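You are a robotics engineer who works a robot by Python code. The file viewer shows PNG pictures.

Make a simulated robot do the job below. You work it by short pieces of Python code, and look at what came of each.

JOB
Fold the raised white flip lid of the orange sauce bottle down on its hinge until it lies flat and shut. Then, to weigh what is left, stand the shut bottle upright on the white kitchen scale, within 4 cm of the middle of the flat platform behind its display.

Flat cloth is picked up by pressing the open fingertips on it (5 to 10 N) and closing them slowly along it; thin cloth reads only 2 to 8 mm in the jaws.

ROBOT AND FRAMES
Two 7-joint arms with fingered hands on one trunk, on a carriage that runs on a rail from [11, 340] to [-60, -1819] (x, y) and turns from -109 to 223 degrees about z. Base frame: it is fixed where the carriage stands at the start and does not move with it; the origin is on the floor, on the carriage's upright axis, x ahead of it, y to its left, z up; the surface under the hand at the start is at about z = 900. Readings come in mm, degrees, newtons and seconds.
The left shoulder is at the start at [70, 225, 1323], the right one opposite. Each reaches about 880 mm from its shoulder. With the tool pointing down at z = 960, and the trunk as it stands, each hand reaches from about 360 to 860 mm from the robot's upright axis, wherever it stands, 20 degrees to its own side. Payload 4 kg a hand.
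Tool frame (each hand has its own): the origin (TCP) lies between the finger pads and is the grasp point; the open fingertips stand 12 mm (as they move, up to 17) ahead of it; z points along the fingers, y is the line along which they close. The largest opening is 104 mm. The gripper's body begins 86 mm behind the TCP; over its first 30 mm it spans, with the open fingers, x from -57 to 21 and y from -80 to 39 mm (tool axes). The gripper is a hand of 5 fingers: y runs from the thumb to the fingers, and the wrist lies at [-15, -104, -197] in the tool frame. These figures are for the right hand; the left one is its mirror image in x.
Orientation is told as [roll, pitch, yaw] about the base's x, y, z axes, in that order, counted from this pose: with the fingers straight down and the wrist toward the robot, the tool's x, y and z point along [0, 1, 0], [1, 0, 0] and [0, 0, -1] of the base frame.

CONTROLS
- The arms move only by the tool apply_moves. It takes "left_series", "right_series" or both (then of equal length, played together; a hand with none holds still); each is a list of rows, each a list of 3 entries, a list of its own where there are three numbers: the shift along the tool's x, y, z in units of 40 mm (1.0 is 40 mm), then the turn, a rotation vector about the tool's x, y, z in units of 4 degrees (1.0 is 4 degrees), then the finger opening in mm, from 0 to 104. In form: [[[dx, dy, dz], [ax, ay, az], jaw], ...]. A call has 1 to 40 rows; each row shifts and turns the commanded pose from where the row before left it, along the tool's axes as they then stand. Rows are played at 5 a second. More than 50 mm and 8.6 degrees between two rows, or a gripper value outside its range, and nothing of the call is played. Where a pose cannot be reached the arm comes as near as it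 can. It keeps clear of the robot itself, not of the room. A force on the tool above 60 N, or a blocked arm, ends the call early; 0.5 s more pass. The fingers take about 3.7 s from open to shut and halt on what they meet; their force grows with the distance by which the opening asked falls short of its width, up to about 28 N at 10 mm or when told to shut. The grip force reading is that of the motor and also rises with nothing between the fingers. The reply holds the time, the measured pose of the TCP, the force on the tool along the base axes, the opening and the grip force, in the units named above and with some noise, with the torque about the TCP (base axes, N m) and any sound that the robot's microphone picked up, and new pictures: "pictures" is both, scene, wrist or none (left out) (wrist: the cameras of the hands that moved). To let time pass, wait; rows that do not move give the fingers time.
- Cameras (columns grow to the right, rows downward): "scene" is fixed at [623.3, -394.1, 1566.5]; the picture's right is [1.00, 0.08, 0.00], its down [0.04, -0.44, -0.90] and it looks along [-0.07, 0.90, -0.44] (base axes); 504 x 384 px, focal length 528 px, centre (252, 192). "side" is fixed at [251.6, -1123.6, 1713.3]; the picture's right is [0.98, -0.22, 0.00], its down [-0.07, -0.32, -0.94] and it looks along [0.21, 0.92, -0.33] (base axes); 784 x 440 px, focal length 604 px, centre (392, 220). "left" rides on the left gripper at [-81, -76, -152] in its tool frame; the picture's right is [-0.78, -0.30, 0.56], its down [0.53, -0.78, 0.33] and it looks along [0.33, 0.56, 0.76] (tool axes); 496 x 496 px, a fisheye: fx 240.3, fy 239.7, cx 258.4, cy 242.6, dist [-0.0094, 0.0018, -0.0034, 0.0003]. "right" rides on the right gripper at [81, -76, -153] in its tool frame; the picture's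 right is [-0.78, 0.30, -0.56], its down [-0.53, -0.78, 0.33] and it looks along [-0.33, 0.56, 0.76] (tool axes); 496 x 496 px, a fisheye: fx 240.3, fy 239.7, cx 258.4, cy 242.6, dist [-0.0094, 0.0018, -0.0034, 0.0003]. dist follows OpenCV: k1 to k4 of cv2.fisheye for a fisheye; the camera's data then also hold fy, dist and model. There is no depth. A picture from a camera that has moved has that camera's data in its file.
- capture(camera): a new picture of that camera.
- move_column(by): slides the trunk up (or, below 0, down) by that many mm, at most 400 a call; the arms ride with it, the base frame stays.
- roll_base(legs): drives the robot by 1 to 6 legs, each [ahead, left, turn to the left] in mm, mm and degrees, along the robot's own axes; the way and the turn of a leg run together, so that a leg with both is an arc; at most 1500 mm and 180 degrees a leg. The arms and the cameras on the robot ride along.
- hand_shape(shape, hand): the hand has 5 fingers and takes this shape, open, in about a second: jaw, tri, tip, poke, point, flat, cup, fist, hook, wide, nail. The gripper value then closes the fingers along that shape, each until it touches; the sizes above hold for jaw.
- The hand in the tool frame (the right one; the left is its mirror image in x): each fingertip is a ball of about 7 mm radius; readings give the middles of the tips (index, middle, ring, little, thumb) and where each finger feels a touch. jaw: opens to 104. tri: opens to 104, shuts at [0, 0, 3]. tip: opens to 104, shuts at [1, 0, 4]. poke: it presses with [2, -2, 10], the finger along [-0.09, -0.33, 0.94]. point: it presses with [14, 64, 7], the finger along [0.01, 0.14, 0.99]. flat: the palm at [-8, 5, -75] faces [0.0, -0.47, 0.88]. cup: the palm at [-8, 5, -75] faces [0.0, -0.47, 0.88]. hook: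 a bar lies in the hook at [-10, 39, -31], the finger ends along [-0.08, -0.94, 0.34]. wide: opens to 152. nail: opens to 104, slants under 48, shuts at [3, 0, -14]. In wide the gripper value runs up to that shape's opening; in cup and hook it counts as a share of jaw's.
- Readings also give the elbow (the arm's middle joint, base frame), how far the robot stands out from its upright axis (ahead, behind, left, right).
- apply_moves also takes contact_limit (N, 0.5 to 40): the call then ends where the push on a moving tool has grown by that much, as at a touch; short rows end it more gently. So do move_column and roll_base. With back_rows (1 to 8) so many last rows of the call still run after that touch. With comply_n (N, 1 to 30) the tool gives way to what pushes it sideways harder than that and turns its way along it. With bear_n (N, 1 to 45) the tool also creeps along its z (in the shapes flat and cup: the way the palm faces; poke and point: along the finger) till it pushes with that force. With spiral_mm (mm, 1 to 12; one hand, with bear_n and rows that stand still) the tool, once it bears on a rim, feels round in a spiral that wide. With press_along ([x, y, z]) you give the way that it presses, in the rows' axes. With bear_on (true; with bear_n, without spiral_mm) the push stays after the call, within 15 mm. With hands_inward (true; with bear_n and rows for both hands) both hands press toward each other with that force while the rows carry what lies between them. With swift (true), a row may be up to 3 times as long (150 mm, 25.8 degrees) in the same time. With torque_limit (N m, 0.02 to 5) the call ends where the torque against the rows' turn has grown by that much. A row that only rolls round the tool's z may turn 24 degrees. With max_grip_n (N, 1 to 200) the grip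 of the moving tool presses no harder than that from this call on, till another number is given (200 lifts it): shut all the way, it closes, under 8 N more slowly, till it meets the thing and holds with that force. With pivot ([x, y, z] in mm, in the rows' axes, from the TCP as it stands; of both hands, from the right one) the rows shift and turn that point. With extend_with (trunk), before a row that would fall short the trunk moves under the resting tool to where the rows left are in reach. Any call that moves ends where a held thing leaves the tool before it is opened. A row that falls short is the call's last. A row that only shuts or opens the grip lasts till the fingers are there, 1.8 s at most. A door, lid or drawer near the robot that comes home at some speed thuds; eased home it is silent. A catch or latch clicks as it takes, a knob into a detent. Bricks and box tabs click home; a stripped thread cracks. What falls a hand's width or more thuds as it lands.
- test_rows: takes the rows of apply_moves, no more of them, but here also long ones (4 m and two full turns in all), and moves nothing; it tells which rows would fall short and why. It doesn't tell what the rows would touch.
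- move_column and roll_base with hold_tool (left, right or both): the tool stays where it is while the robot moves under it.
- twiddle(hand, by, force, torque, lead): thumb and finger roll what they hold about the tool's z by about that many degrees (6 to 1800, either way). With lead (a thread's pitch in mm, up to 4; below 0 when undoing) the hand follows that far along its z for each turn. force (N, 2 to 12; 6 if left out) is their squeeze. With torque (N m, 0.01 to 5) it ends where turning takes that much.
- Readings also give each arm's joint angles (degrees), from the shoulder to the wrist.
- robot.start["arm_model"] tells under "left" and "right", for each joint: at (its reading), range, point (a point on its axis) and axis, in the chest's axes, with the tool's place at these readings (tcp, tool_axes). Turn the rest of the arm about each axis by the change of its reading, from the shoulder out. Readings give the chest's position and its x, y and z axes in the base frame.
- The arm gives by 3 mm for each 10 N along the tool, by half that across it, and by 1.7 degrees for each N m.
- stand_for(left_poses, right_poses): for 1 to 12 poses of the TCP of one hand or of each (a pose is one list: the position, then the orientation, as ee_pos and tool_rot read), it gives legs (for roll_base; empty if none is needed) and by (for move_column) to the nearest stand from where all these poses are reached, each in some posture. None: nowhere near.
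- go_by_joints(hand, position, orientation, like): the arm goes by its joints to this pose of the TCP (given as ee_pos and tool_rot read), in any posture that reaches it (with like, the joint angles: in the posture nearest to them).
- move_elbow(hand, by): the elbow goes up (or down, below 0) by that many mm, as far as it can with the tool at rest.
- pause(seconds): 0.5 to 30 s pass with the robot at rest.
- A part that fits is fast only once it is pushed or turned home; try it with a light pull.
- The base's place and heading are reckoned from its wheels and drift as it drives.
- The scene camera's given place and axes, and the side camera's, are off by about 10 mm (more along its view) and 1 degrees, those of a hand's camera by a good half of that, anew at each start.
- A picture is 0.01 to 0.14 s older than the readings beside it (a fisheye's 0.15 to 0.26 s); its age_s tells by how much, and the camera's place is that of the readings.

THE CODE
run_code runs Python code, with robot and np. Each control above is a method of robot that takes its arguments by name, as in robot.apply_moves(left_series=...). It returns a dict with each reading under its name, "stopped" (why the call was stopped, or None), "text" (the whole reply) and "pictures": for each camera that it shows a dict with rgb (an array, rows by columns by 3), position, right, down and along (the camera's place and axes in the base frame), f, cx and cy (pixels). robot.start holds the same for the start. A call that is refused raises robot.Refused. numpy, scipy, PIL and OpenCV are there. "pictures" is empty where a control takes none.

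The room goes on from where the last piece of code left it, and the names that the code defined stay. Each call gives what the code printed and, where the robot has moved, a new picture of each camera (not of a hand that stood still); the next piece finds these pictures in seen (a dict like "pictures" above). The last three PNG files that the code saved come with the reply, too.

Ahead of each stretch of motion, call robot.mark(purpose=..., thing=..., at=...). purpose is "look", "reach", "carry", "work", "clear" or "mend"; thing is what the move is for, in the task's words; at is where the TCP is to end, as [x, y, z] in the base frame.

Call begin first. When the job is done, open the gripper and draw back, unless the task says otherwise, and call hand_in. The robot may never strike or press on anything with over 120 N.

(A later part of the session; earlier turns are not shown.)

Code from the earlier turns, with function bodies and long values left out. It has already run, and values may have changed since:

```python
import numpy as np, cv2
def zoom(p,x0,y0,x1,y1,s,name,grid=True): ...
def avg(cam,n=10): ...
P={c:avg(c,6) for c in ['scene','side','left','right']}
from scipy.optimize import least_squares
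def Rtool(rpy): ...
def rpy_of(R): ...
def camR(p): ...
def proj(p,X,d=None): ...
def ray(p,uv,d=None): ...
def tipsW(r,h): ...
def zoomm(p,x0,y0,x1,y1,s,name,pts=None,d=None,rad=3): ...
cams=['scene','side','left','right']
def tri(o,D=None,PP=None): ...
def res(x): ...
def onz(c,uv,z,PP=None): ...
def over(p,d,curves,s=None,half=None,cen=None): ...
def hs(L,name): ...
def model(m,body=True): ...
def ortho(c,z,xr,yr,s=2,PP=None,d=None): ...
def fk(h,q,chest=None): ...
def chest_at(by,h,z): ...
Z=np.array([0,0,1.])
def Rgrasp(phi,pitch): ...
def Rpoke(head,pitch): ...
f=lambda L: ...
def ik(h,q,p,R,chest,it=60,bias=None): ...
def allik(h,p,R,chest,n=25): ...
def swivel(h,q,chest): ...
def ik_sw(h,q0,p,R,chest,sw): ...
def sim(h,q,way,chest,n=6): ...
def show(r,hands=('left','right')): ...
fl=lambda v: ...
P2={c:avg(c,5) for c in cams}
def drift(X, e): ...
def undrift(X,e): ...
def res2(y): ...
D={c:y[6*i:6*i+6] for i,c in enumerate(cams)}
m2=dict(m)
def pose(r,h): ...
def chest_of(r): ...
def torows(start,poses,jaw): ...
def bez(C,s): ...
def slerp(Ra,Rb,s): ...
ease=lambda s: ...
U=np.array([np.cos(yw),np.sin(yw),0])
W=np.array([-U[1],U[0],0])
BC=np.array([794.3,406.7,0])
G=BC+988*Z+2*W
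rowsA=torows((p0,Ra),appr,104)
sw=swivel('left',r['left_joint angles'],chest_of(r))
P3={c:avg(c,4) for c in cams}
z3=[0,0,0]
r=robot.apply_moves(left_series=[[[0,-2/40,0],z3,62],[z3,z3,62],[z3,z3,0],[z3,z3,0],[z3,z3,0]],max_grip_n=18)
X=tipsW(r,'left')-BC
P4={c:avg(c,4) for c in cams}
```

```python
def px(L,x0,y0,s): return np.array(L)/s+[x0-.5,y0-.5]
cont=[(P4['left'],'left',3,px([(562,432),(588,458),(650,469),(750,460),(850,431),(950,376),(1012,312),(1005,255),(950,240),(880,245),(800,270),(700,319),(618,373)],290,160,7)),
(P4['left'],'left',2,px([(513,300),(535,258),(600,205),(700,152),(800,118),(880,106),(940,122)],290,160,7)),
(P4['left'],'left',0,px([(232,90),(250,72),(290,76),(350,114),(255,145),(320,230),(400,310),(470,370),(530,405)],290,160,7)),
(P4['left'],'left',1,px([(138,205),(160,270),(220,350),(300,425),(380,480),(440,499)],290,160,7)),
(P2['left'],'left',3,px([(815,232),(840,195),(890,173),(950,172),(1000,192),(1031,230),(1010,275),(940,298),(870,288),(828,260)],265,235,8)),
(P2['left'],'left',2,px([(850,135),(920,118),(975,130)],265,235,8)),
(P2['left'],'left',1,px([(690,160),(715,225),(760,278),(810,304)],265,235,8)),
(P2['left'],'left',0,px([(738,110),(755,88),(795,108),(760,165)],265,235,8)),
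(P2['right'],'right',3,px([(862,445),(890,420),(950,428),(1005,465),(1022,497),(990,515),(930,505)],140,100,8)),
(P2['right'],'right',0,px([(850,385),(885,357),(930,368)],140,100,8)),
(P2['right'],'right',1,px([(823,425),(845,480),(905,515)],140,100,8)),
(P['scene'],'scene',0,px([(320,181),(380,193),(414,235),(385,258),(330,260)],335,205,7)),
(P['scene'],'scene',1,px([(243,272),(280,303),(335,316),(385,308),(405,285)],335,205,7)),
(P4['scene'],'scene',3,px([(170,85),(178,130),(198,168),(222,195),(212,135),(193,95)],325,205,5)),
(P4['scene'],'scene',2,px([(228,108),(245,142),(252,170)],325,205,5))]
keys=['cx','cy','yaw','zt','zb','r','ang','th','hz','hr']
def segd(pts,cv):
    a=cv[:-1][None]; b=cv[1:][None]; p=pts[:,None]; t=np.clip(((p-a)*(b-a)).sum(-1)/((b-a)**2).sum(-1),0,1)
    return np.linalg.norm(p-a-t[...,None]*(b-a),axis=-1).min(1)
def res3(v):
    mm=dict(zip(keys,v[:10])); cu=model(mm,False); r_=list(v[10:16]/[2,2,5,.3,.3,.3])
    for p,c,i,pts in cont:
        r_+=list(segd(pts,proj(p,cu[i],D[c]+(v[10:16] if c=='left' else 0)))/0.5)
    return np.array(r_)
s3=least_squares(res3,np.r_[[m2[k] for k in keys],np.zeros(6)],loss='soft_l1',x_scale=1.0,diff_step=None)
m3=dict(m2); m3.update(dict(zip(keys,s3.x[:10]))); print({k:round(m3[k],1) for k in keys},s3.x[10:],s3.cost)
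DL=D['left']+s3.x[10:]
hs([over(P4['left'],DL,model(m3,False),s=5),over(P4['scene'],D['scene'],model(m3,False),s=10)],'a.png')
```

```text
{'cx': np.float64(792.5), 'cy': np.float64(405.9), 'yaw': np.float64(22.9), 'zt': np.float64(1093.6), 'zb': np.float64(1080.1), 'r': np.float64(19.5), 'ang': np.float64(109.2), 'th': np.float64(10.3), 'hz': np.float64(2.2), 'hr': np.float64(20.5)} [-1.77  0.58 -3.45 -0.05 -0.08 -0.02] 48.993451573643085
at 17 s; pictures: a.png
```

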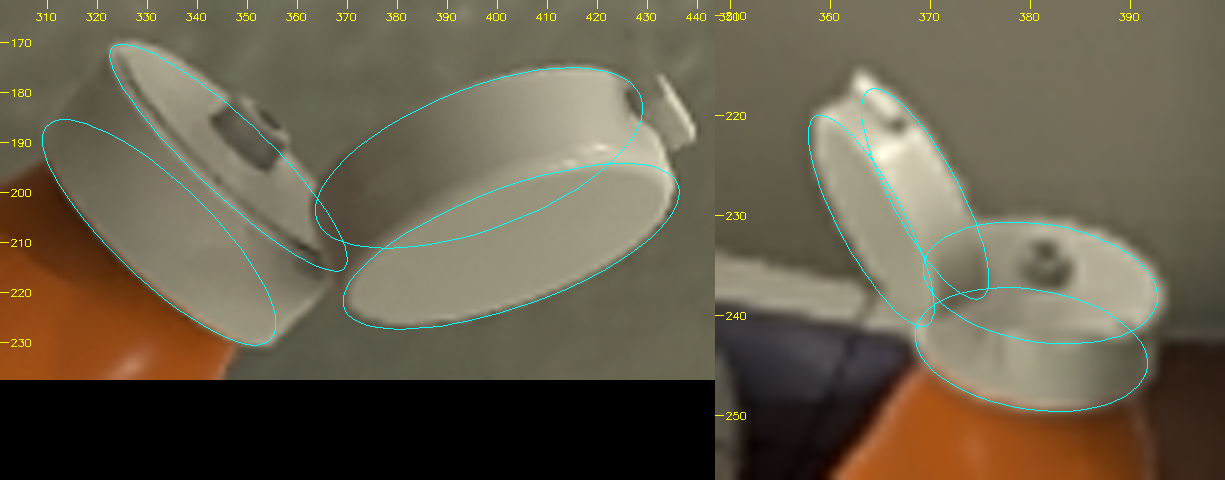

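```python
yw=np.radians(22); U=np.array([np.cos(yw),np.sin(yw),0]); W=np.array([-U[1],U[0],0]); BC=np.array([792.5,405.9,0])
H=BC+1095.8*Z-20.5*U
def ballpos(a,rho,off=15.6):
    a=np.radians(a); return H+rho*(U*np.cos(a)+Z*np.sin(a))+off*(-U*np.sin(a)+Z*np.cos(a))
robot.mark(purpose='reach',thing='white flip lid',at=fl(ballpos(109,30,30)))
r=robot.hand_shape(shape='poke',hand='right'); show(r); print(r['right_fingertips'])
P5={c:avg(c,3) for c in cams}; r5=r
hs([zoomm(P5['scene'],140,90,280,210,5,'/tmp/t.jpg',tipsW(r,'right'),D['scene'],2),zoomm(P5['right'],210,180,380,340,4,'/tmp/t.jpg',tipsW(r,'right'),D['right'],2)],'a.png')
```

```text
stopped: None t 18.1
left ee_pos=[792.9, 407.7, 986.5] tool_rot=[-68.0, -0.2, 21.9] contact_force=[0.7, -0.9, 0.2] wrist_torque=[0.03, -0.08, -0.02] finger_gap=40.5 finger_force=17.7 joint angles=[55.2, 10.6, -22.5, 47.5, 73.4, -39.6, 25.0] elbow=[306.9, 525.9, 1020.0]
right ee_pos=[505.3, 319.0, 1229.2] tool_rot=[0.0, 0.0, 10.3] contact_force=[-0.3, 0.8, 0.4] wrist_torque=[-0.02, -0.04, 0.02] finger_gap=0.1 finger_force=0.2 joint angles=[111.5, 12.0, -74.5, 93.3, -104.8, 102.6, -102.4] elbow=[430.0, -17.3, 1321.1]
{'left_touch': [[-5.4, 23.0, 3.0], [10.6, 21.5, 3.9], [26.7, 22.0, 1.1], None, [-0.2, -26.1, 3.7]], 'trunk travel left (down, up)': [-688.0, 252.0], 'robot x, y, heading': [7.6, 187.5, 9.9], 'stands out': [869.0, 593.0, 391.0, 2204.0], 'chest position': [6.6, 187.0, 1193.0], 'chest axes': [[0.9839, 0.1789, 0.0001], [-0.1789, 0.9839, 0.0001], [-0.0001, -0.0001, 1.0]]}
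[[2.3, 3.1, 3.6], [-8.6, -5.2, -42.5], [-24.9, -6.4, -52.0], [-38.3, -9.4, -56.6], [10.6, -0.7, -37.1]]
at 18 s; pictures: scene, right, side, a.png
```

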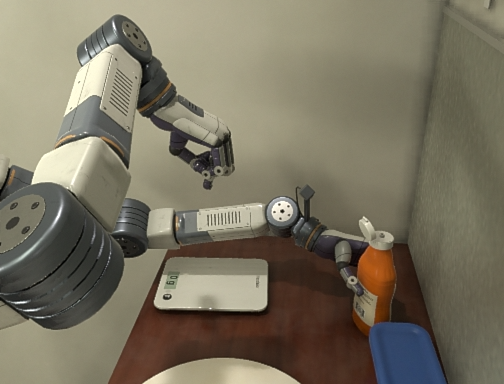

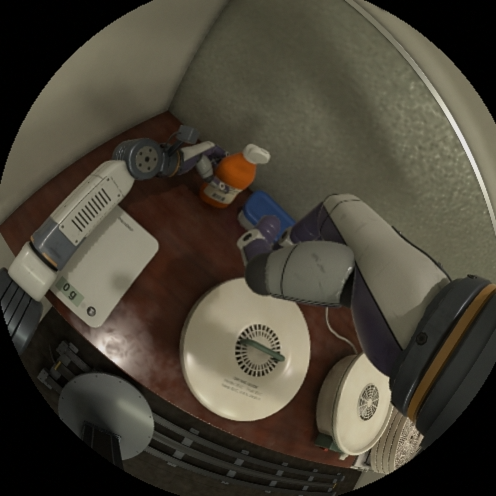

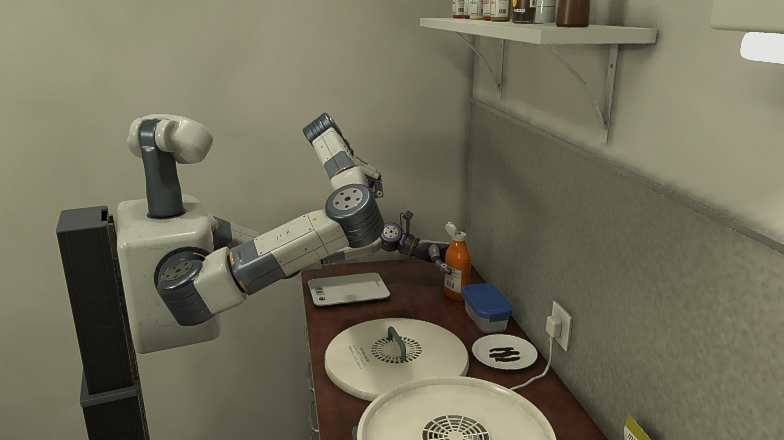

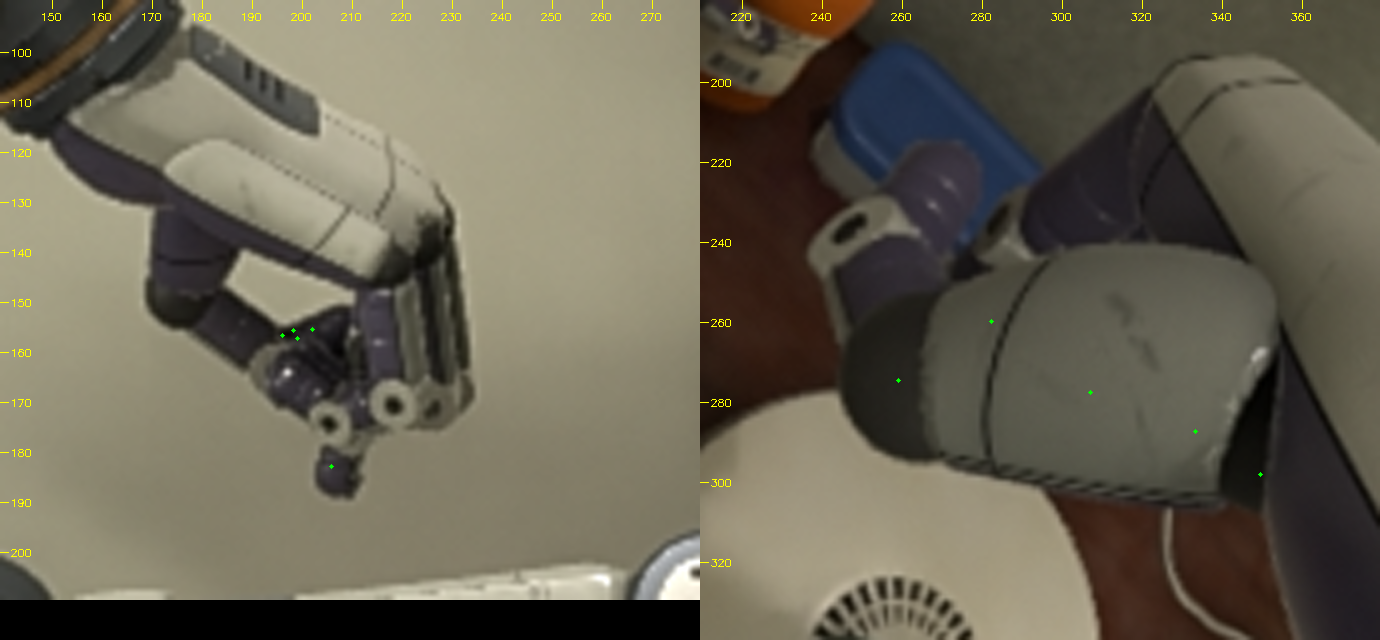

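```python
rr=robot.capture(camera='scene'); print([k for k in rr if k!='pictures']); print(rr.get('right_fingertips'))
tipT=np.array([2.4,1.5,3.5])
def ppose(b,head,pitch):
    R=Rpoke(head,pitch); return b-R@tipT,R
HD=36
p0,Ra=pose(r,'right'); pS,RS=ppose(ballpos(109,30,28),HD,38); N=12
ss=[0.4*s+0.6*ease(s) for s in np.linspace(0,1,N+1)[1:]]
appR=[(bez([p0,p0+[70,8,-35],pS-70*U+8*Z,pS],s),slerp(Ra,RS,s)) for s in ss]
arc=[ppose(ballpos(109,30,21),HD,38)]+[ppose(ballpos(a,27.5+2.5*a/109),HD,28+10*a/109) for a in np.linspace(109,0,13)]
q=np.array(r['right_joint angles']); ch=chest_of(r); lc=P4['left']['position']
for p,R in appR+arc:
    q,e=ik('right',q,p,R,ch); pts=fk('right',q,ch)[2]; cam=p+R@[81,-76,-153]
    print(p.round(),q.round(),'el',pts[3].round(),'wr',pts[5].round(),'cam',cam.round(),np.linalg.norm(cam-lc).round(),round(e,1))
print(robot.test_rows(right_series=torows((p0,Ra),appR+arc+[(arc[-1][0]-10*Z,arc[-1][1])],104))['text'])
```

```text
['stopped', 'text', 'taken']
None
[ 515.  320. 1224.] [ 111.   13.  -75.   94. -107.  101. -103.] el [ 433.  -21. 1317.] wr [ 410.  282. 1418.] cam [ 420.  383. 1375.] 379.0 0.0
[ 530.  322. 1216.] [ 110.   14.  -76.   95. -110.   97. -105.] el [ 436.  -27. 1310.] wr [ 418.  278. 1405.] cam [ 427.  379. 1365.] 368.0 0.0
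[ 549.  326. 1206.] [ 108.   15.  -77.   96. -114.   93. -106.] el [ 439.  -35. 1299.] wr [ 430.  273. 1388.] cam [ 437.  376. 1350.] 352.0 0.0
[ 572.  330. 1193.] [ 106.   17.  -79.   96. -119.   88. -108.] el [ 443.  -42. 1286.] wr [ 444.  268. 1366.] cam [ 450.  372. 1331.] 333.0 0.0
[ 597.  336. 1178.] [ 103.   18.  -80.   96. -124.   81. -110.] el [ 446.  -48. 1270.] wr [ 462.  264. 1341.] cam [ 465.  369. 1309.] 310.0 0.0
[ 624.  343. 1163.] [ 100.   19.  -82.   94. -129.   74. -112.] el [ 449.  -53. 1254.] wr [ 482.  260. 1315.] cam [ 482.  365. 1286.] 285.0 0.0
[ 650.  351. 1149.] [  97.   19.  -83.   92. -135.   67. -113.] el [ 452.  -56. 1238.] wr [ 503.  256. 1289.] cam [ 500.  363. 1263.] 260.0 0.0
[ 675.  358. 1137.] [  95.   19.  -84.   89. -140.   60. -114.] el [ 453.  -56. 1223.] wr [ 524.  254. 1264.] cam [ 518.  361. 1241.] 237.0 0.0
[ 698.  366. 1128.] [  93.   19.  -85.   86. -144.   53. -115.] el [ 454.  -54. 1210.] wr [ 544.  252. 1244.] cam [ 534.  359. 1222.] 218.0 0.0
[ 716.  372. 1122.] [  91.   19.  -85.   83. -148.   47. -116.] el [ 455.  -51. 1199.] wr [ 560.  250. 1227.] cam [ 548.  357. 1208.] 202.0 0.0
[ 730.  377. 1118.] [  89.   18.  -85.   80. -150.   42. -116.] el [ 455.  -48. 1192.] wr [ 574.  249. 1215.] cam [ 559.  356. 1197.] 192.0 0.0
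[ 739.  381. 1117.] [  89.   18.  -85.   77. -152.   39. -117.] el [ 455.  -45. 1187.] wr [ 583.  249. 1208.] cam [ 566.  356. 1191.] 185.0 0.0
[ 745.  383. 1119.] [  89.   17.  -85.   75. -151.   38. -117.] el [ 456.  -40. 1189.] wr [ 589.  251. 1210.] cam [ 572.  358. 1193.] 180.0 0.0
[ 749.  385. 1121.] [  89.   16.  -86.   74. -150.   37. -118.] el [ 456.  -36. 1191.] wr [ 593.  253. 1212.] cam [ 577.  360. 1195.] 177.0 0.0
[ 753.  387. 1124.] [  91.   15.  -86.   72. -147.   37. -120.] el [ 456.  -31. 1197.] wr [ 598.  256. 1218.] cam [ 582.  362. 1200.] 175.0 0.0
[ 757.  388. 1127.] [  92.   14.  -87.   70. -144.   36. -122.] el [ 456.  -26. 1203.] wr [ 604.  258. 1224.] cam [ 587.  365. 1205.] 173.0 0.0
[ 762.  390. 1129.] [  92.   13.  -87.   68. -141.   36. -124.] el [ 456.  -20. 1208.] wr [ 609.  261. 1229.] cam [ 592.  367. 1210.] 171.0 0.0
[ 767.  392. 1130.] [  93.   12.  -88.   66. -138.   35. -126.] el [ 456.  -14. 1212.] wr [ 615.  263. 1233.] cam [ 598.  370. 1213.] 168.0 0.0
[ 771.  394. 1131.] [  94.   11.  -89.   63. -135.   34. -129.] el [ 455.   -7. 1216.] wr [ 621.  266. 1236.] cam [ 604.  372. 1216.] 165.0 0.0
[ 776.  396. 1130.] [  94.   10.  -89.   61. -132.   34. -131.] el [ 455.   -0. 1218.] wr [ 627.  269. 1239.] cam [ 609.  375. 1217.] 162.0 0.0
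[ 781.  398. 1129.] [  95.    9.  -89.   58. -129.   34. -134.] el [ 454.    7. 1220.] wr [ 633.  272. 1241.] cam [ 615.  378. 1218.] 158.0 0.0
[ 785.  400. 1127.] [  95.    8.  -90.   55. -127.   33. -137.] el [ 453.   14. 1221.] wr [ 639.  275. 1242.] cam [ 620.  380. 1219.] 155.0 0.0
[ 789.  401. 1125.] [  95.    6.  -90.   53. -124.   33. -139.] el [ 452.   21. 1221.] wr [ 644.  277. 1242.] cam [ 626.  383. 1218.] 151.0 0.0
[ 793.  403. 1122.] [  95.    5.  -90.   50. -121.   33. -142.] el [ 451.   28. 1221.] wr [ 649.  280. 1241.] cam [ 630.  385. 1217.] 147.0 0.0
[ 796.  404. 1118.] [  94.    4.  -90.   48. -119.   33. -145.] el [ 451.   35. 1220.] wr [ 653.  282. 1240.] cam [ 634.  387. 1215.] 143.0 0.0
[ 798.  405. 1114.] [  94.    3.  -89.   46. -117.   33. -147.] el [ 450.   41. 1219.] wr [ 657.  284. 1239.] cam [ 638.  389. 1213.] 139.0 0.0
every row is in reach
right fingertips at the last pose, as now bent (base frame): [[801.0, 409.0, 1100.0], [785.0, 384.0, 1137.0], [789.0, 367.0, 1145.0], [793.0, 354.0, 1148.0], [778.0, 404.0, 1135.0]]
at 18 s; pictures: scene, side
```

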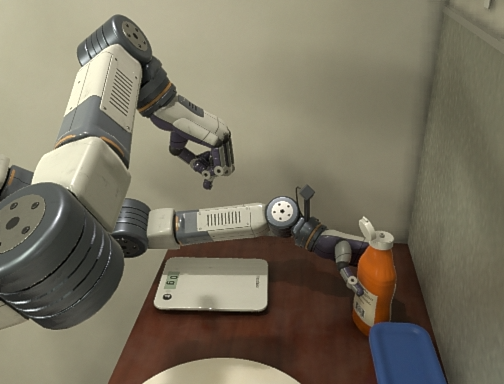

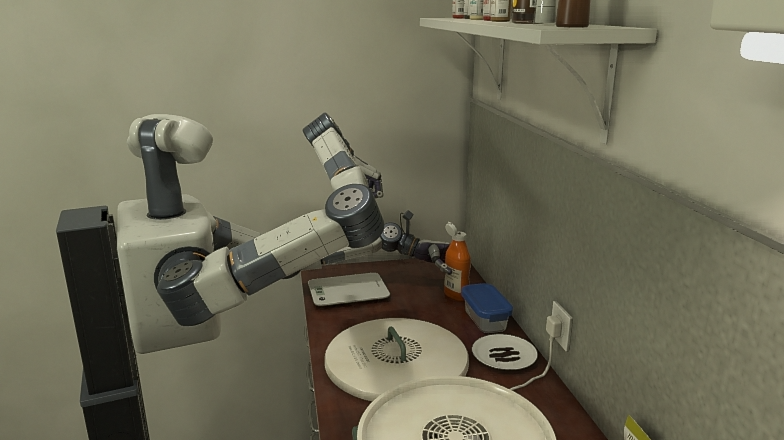

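```python
robot.mark(purpose='reach',thing='white flip lid',at=fl(pS))
r=robot.apply_moves(right_series=torows((p0,Ra),appR,104)); show(r); print(r['right_fingertips'])
X=tipsW(r,'right')[0]-BC; print('tip u,w,z',X@U,X@W,X[2],'want',(ballpos(109,30,28)-BC)@U,ballpos(109,30,28)[2])
P6={c:avg(c,3) for c in cams}; r6=r
def look(PP,r,name='a.png'):
    t=tipsW(r,'right')[:1]
    hs([zoomm(PP['left'],290,110,490,290,4,'/tmp/t.jpg',t,DL,2),zoomm(PP['scene'],320,180,410,270,8,'/tmp/t.jpg',t,D['scene'],2)],name)
look(P6,r)
```

```text
stopped: None t 21.1
left ee_pos=[792.8, 408.0, 986.6] tool_rot=[-68.0, -0.1, 21.9] contact_force=[0.3, -1.4, -0.7] wrist_torque=[-0.01, -0.06, 0.01] finger_gap=39.3 finger_force=18.7 joint angles=[55.2, 10.6, -22.5, 47.5, 73.4, -39.6, 25.2] elbow=[306.9, 525.9, 1020.0]
right ee_pos=[739.2, 378.7, 1114.2] tool_rot=[-0.2, -37.7, 36.1] contact_force=[-0.4, 0.6, 0.2] wrist_torque=[0.01, -0.01, 0.01] finger_gap=0.1 finger_force=0.1 joint angles=[88.9, 17.7, -85.9, 77.4, -151.9, 38.5, -116.4] elbow=[456.3, -44.8, 1186.7]
{'left_touch': [[-5.6, 21.7, 3.9], [11.0, 22.0, 4.2], [27.1, 21.2, 0.9], None, [0.2, -25.4, 3.5]], "right joints allow a turn about the tool's z of": [110.0, -20.0], 'trunk travel left (down, up)': [-688.0, 252.0], 'robot x, y, heading': [7.6, 187.5, 9.9], 'stands out': [869.0, 593.0, 391.0, 2204.0], 'chest position': [6.5, 187.2, 1193.0], 'chest axes': [[0.9839, 0.1789, 0.0002], [-0.1789, 0.9839, 0.0], [-0.0002, 0.0, 1.0]]}
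[[2.4, 1.3, 2.9], [-9.4, -4.0, -47.1], [-25.2, -7.0, -53.9], [-36.8, -9.2, -61.4], [6.4, -2.4, -41.2]]
tip u,w,z -57.467847065452354 -2.2511493388592023 1112.6938223605007 want -56.74156475049551 1115.0496489431791
at 21 s; pictures: scene, right, side, a.png
```

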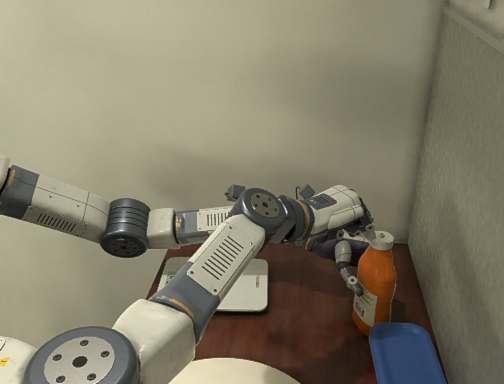

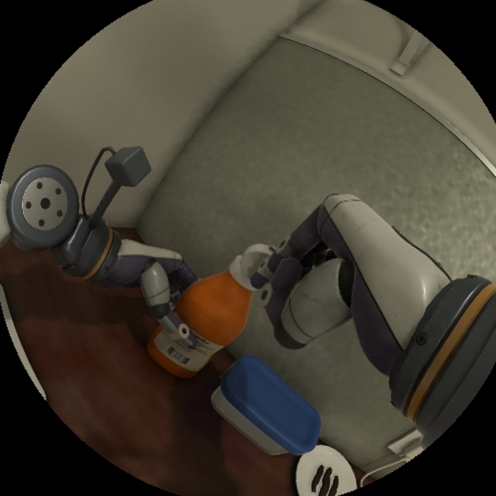

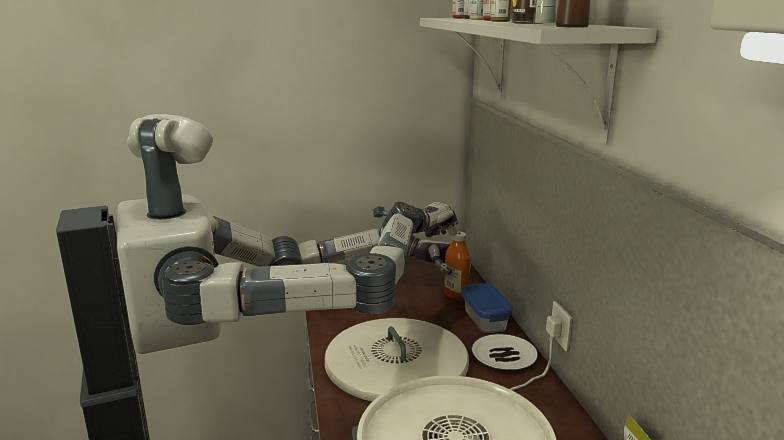

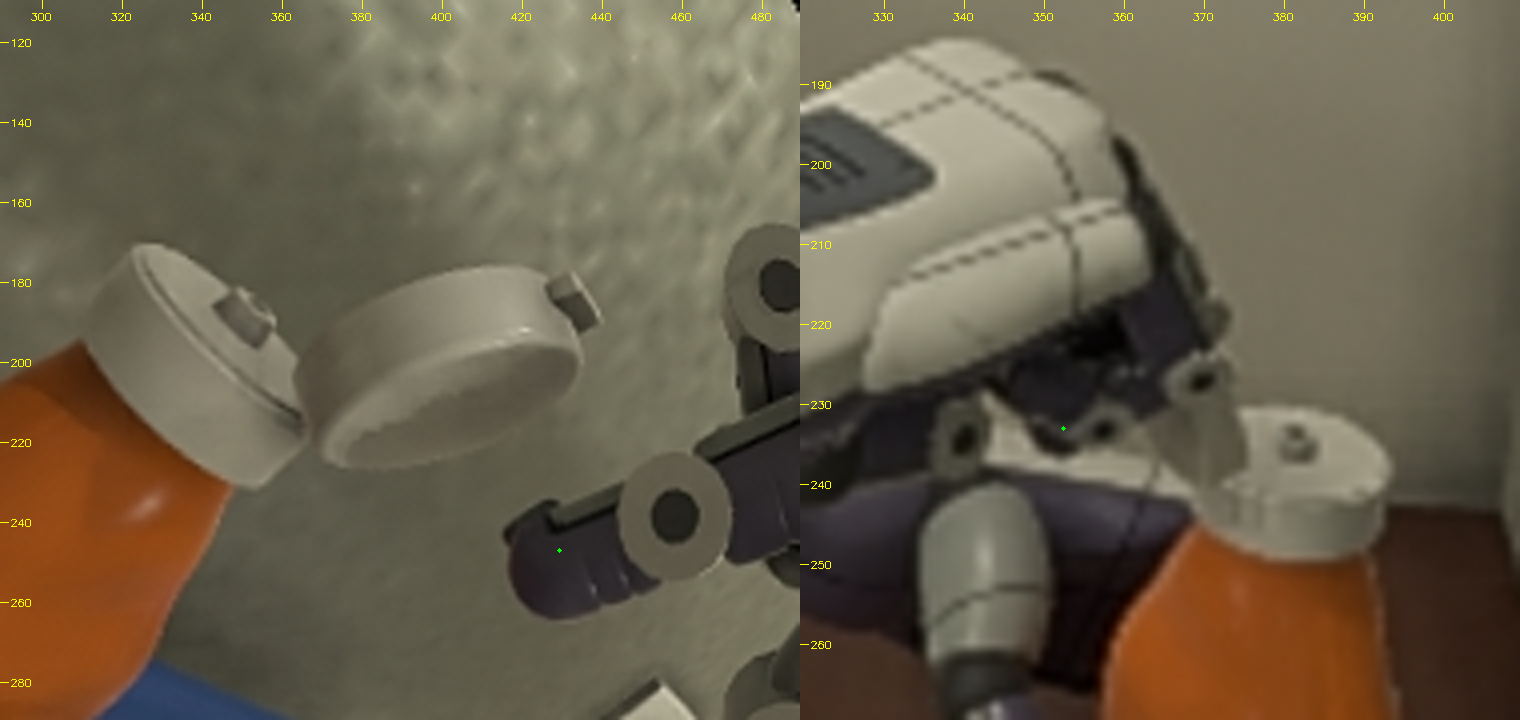

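```python
robot.mark(purpose='work',thing='white flip lid',at=fl(arc[-1][0]))
r=robot.apply_moves(right_series=torows(pose(r,'right'),arc[:-1],104),contact_limit=6); show(r); print(r['right_fingertips'])
X=tipsW(r,'right')[0]-BC; print('tip u,w,z',X@U,X@W,X[2])
P7={c:avg(c,3) for c in cams}; look(P7,r); zoom(P7['right'],200,220,320,340,6,'b.png');
```

```text
stopped: None t 24.4
left ee_pos=[792.8, 407.9, 986.6] tool_rot=[-68.0, -0.1, 21.9] contact_force=[-1.1, -0.1, 0.0] wrist_torque=[0.03, -0.04, 0.02] finger_gap=39.1 finger_force=18.1 joint angles=[55.2, 10.6, -22.5, 47.5, 73.4, -39.6, 25.1] elbow=[306.9, 525.9, 1020.0]
right ee_pos=[795.7, 405.1, 1120.0] tool_rot=[-0.1, -29.1, 36.1] contact_force=[0.2, 0.9, 0.5] wrist_torque=[0.02, 0.0, -0.01] finger_gap=0.1 finger_force=0.0 joint angles=[94.7, 3.7, -90.0, 47.3, -118.4, 32.4, -145.0] elbow=[448.1, 39.6, 1220.3]
{'left_touch': [[-5.6, 23.0, 3.9], [10.8, 22.1, 3.6], [26.2, 21.9, 1.4], None, [-0.4, -26.4, 3.1]], "right joints allow a turn about the tool's z of": [60.0, 0.0], 'trunk travel left (down, up)': [-688.0, 252.0], 'robot x, y, heading': [7.6, 187.5, 9.9], 'stands out': [869.0, 593.0, 391.0, 2204.0], 'chest position': [6.5, 187.1, 1193.0], 'chest axes': [[0.9839, 0.1789, 0.0002], [-0.1789, 0.9839, 0.0], [-0.0002, 0.0, 1.0]]}
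[[2.4, 1.3, 2.9], [-9.4, -4.0, -47.1], [-25.2, -7.0, -53.9], [-36.8, -9.2, -61.4], [6.4, -2.4, -41.2]]
tip u,w,z 4.555396978808345 1.0030990842419942 1118.0946403604862
at 24 s; pictures: scene, right, side, a.png, b.png
```

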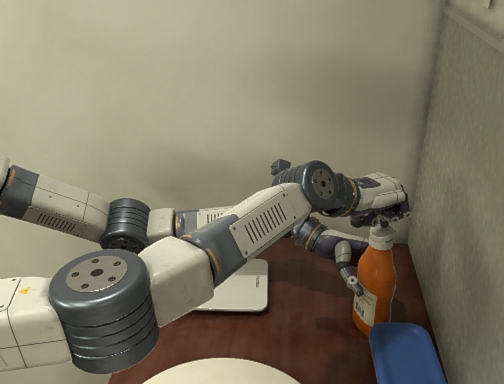

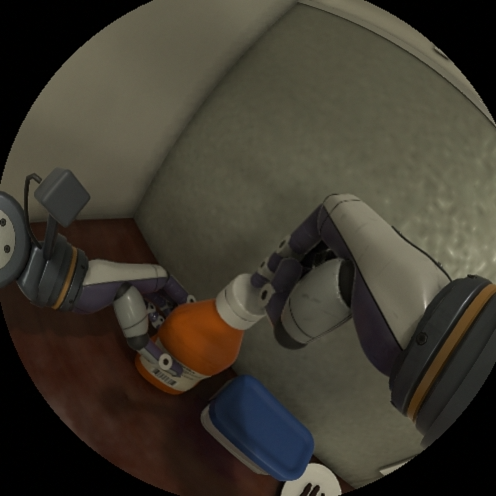

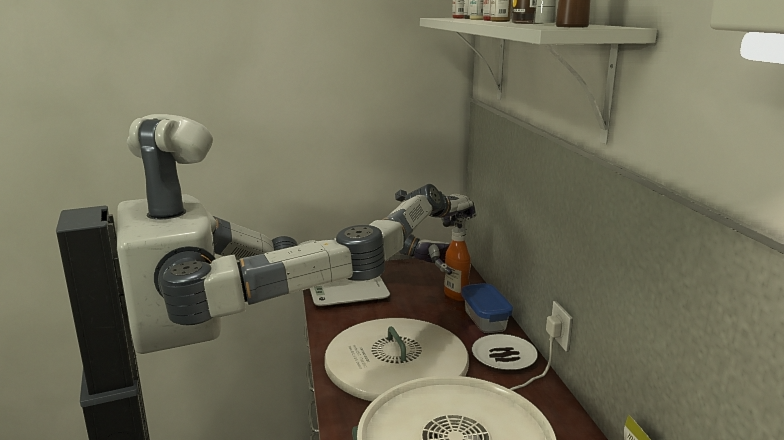

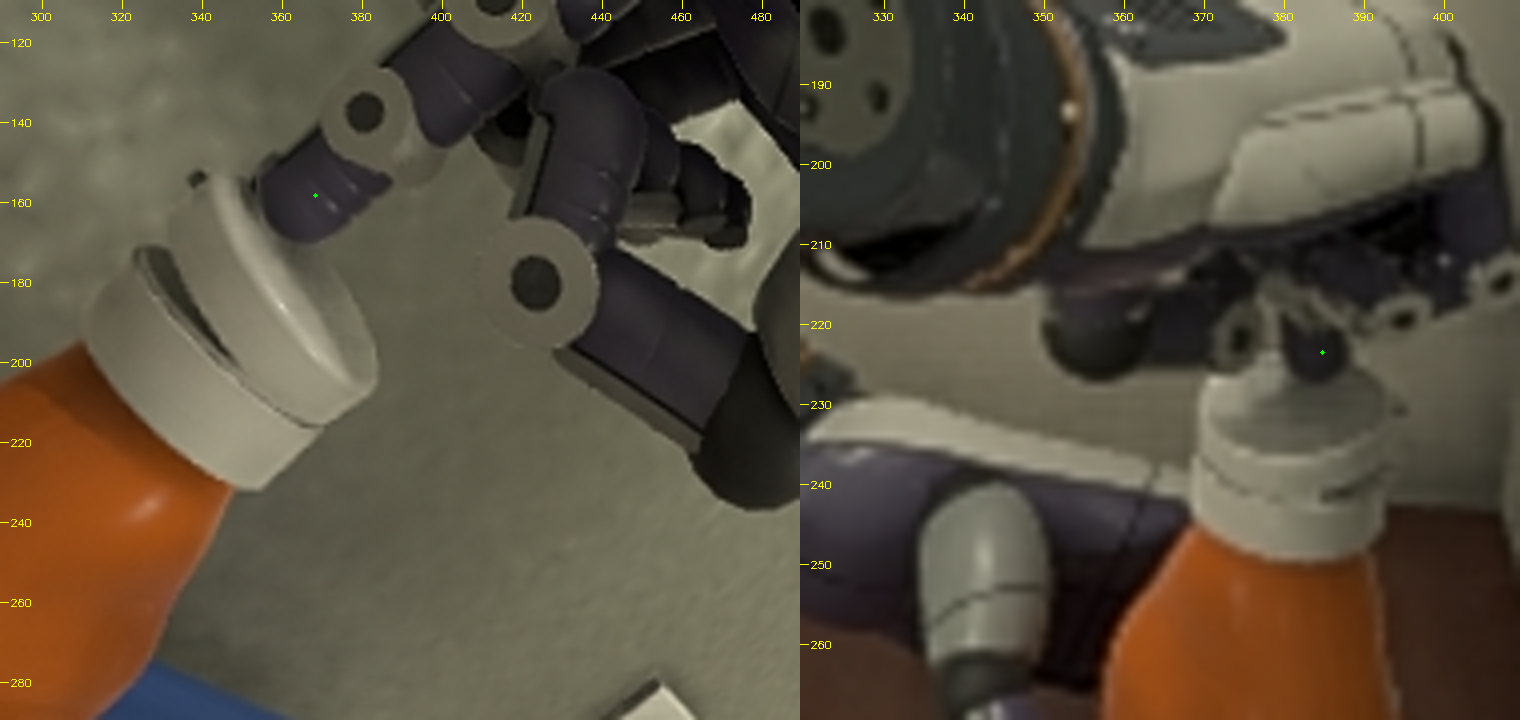

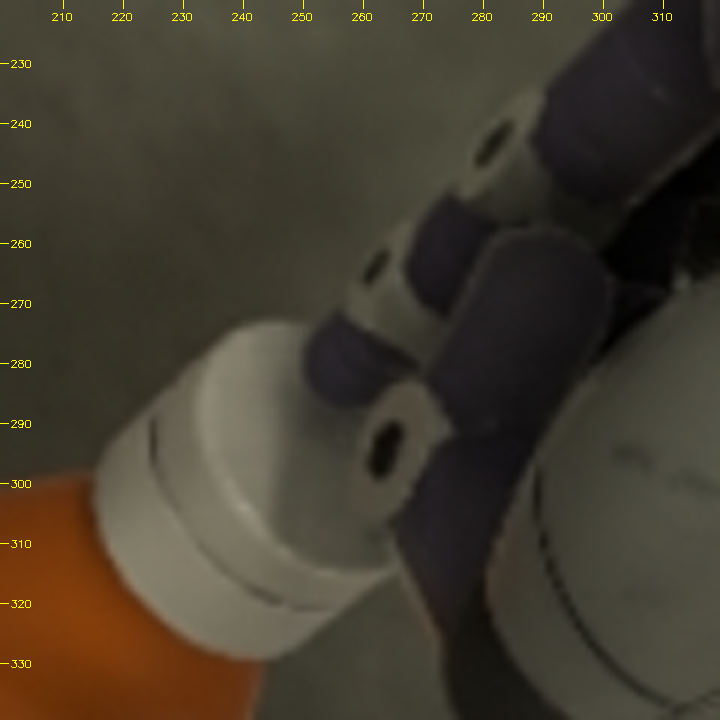

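```python
p0,R_=pose(r,'right'); p1=p0+3*U-1*W-3*Z
robot.mark(purpose='work',thing='white flip lid',at=fl(p1-6*Z))
r=robot.apply_moves(right_series=torows((p0,R_),[(p1-1.3*i*Z,R_) for i in range(10)],104),contact_limit=14); show(r); print(r['right_fingertips'])
X=tipsW(r,'right')[0]-BC; print('tip u,w,z',X@U,X@W,X[2])
P8={c:avg(c,3) for c in cams}; look(P8,r); zoom(P8['right'],200,220,320,340,6,'b.png');
```

```text
stopped: None t 26.7
left ee_pos=[792.3, 407.6, 987.8] tool_rot=[-68.0, -0.2, 22.0] contact_force=[3.0, 0.7, -1.2] wrist_torque=[0.06, -0.1, 0.01] finger_gap=38.9 finger_force=18.0 joint angles=[55.2, 10.6, -22.5, 47.3, 73.4, -39.5, 25.0] elbow=[307.7, 526.6, 1017.9]
right ee_pos=[796.8, 405.5, 1112.1] tool_rot=[0.1, -29.8, 36.2] contact_force=[-1.8, -0.3, 9.5] wrist_torque=[0.04, -0.04, -0.04] finger_gap=0.1 finger_force=0.3 joint angles=[93.8, 3.6, -90.2, 46.8, -119.3, 31.0, -144.6] elbow=[450.4, 40.0, 1212.7]
{'left_touch': [[-4.9, 22.8, 3.8], [11.4, 22.0, 3.9], [26.8, 22.2, 1.2], None, [-0.2, -26.2, 3.0]], 'right_touch': [[3.1, 2.9, 8.8], None, None, None, None], "right joints allow a turn about the tool's z of": [60.0, 0.0], 'trunk travel left (down, up)': [-688.0, 252.0], 'robot x, y, heading': [7.6, 187.5, 9.9], 'stands out': [869.0, 593.0, 391.0, 2204.0], 'chest position': [4.4, 187.4, 1193.3], 'chest axes': [[0.9839, 0.1789, 0.0012], [-0.1789, 0.9839, 0.0001], [-0.0012, -0.0003, 1.0]], 'heard': 'click'}
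[[2.1, 1.7, 2.6], [-9.4, -4.0, -47.1], [-25.2, -7.0, -53.9], [-36.8, -9.2, -61.4], [6.4, -2.4, -41.2]]
tip u,w,z 6.001800946693509 0.7369494943904664 1110.6918495162483
at 27 s; pictures: scene, right, side, a.png, b.png
```

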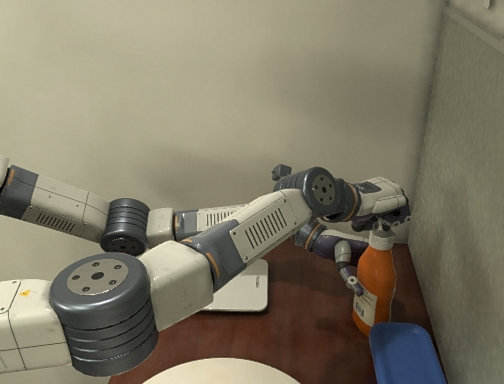

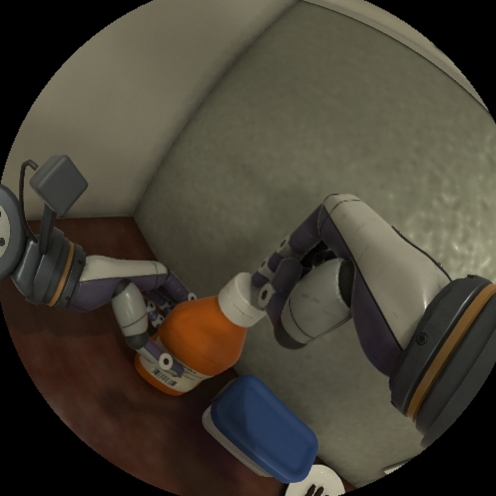

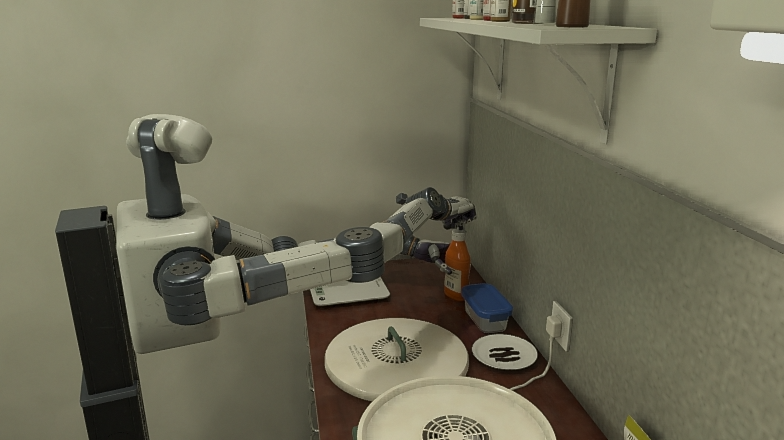

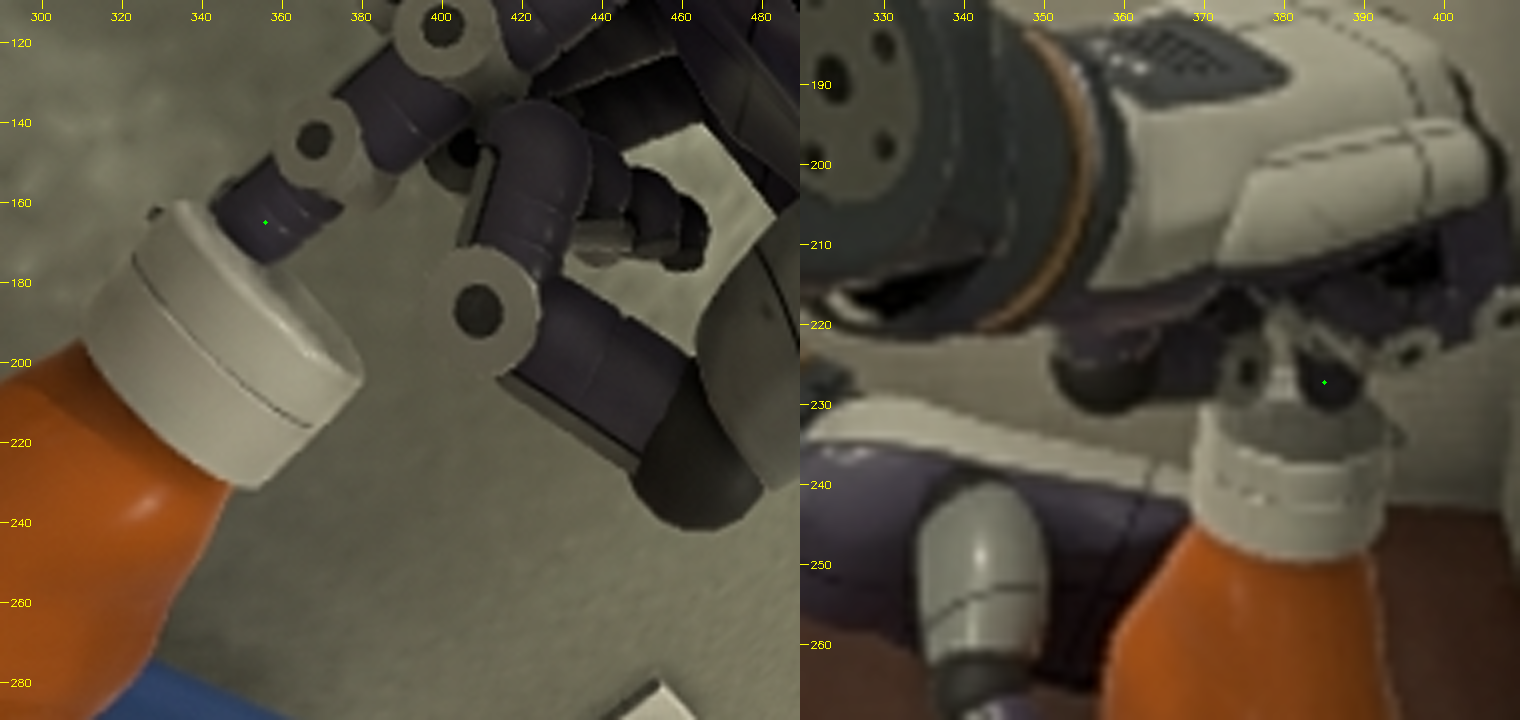

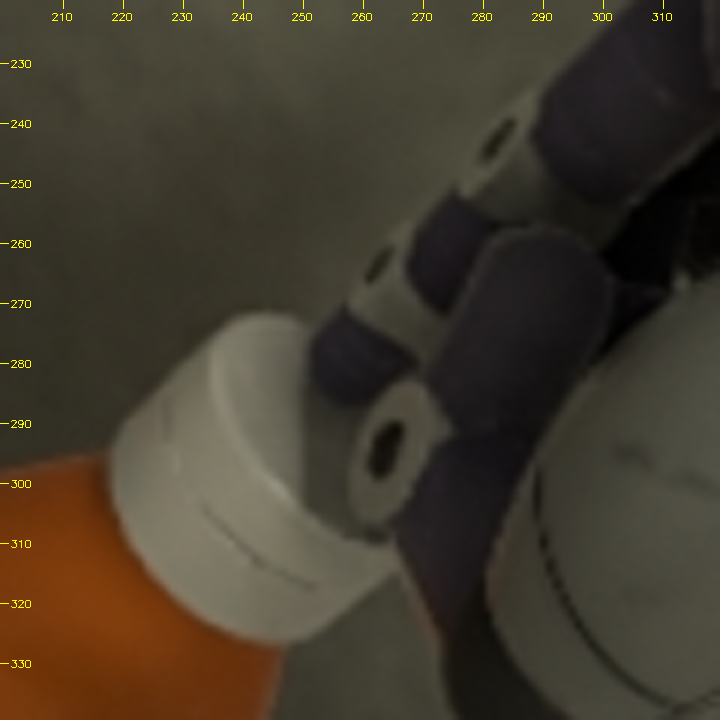

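```python
p0,Ra=pose(r,'right'); pE=np.array([560,230,1235.]); RE=Rpoke(18,6); N=12
ss=[0.35*s+0.65*ease(s) for s in np.linspace(0,1,N+1)[1:]]
back=[(bez([p0,p0+80*Z,pE+[90,70,-10],pE],s),slerp(Ra,RE,ease(s))) for s in ss]
rows=torows((p0,Ra),back,104); t=robot.test_rows(right_series=rows)['text']; print(t)
if t.startswith('every'):
    robot.mark(purpose='clear',thing='white flip lid',at=fl(pE))
    r=robot.apply_moves(right_series=rows); show(r)
    P9={c:avg(c,4) for c in cams}; r9=r
    hs([zoom(P9['left'],290,140,400,250,7,'/tmp/t.jpg'),zoom(P9['scene'],325,205,425,345,5,'/tmp/t.jpg')],'a.png')
    hs([ortho('right',917.5,(350,630),(380,620),3,P9),ortho('scene',917.5,(350,630),(380,620),3,P9)],'b.png')
```

```text
every row is in reach
right fingertips at the last pose, as now bent (base frame): [[564.0, 235.0, 1228.0], [557.0, 221.0, 1278.0], [559.0, 205.0, 1285.0], [560.0, 193.0, 1292.0], [554.0, 236.0, 1272.0]]
stopped: None t 29.7
left ee_pos=[792.8, 407.7, 987.6] tool_rot=[-68.0, -0.1, 21.9] contact_force=[-0.7, -1.0, 1.0] wrist_torque=[0.02, -0.06, -0.03] finger_gap=38.6 finger_force=18.0 joint angles=[55.2, 10.6, -22.5, 47.5, 73.5, -39.6, 25.0] elbow=[308.2, 527.2, 1016.8]
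right ee_pos=[562.3, 230.8, 1230.9] tool_rot=[-0.3, -5.4, 17.7] contact_force=[0.3, -0.6, 0.0] wrist_torque=[0.02, -0.01, 0.0] finger_gap=0.1 finger_force=0.1 joint angles=[117.9, 30.5, -85.2, 101.2, -101.0, 85.4, -115.6] elbow=[405.8, -128.0, 1336.0]
{'left_touch': [[-5.5, 22.8, 3.8], [10.4, 22.5, 3.9], [27.0, 21.9, 1.8], None, [0.1, -26.8, 2.2]], "right joints allow a turn about the tool's z of": [120.0, -40.0], 'trunk travel left (down, up)': [-688.0, 252.0], 'robot x, y, heading': [7.6, 187.5, 9.9], 'stands out': [869.0, 593.0, 391.0, 2204.0], 'chest position': [6.7, 186.2, 1193.5], 'chest axes': [[0.9839, 0.1789, 0.0], [-0.1789, 0.9839, -0.0001], [0.0, 0.0001, 1.0]]}
at 30 s; pictures: scene, right, side, a.png, b.png
```

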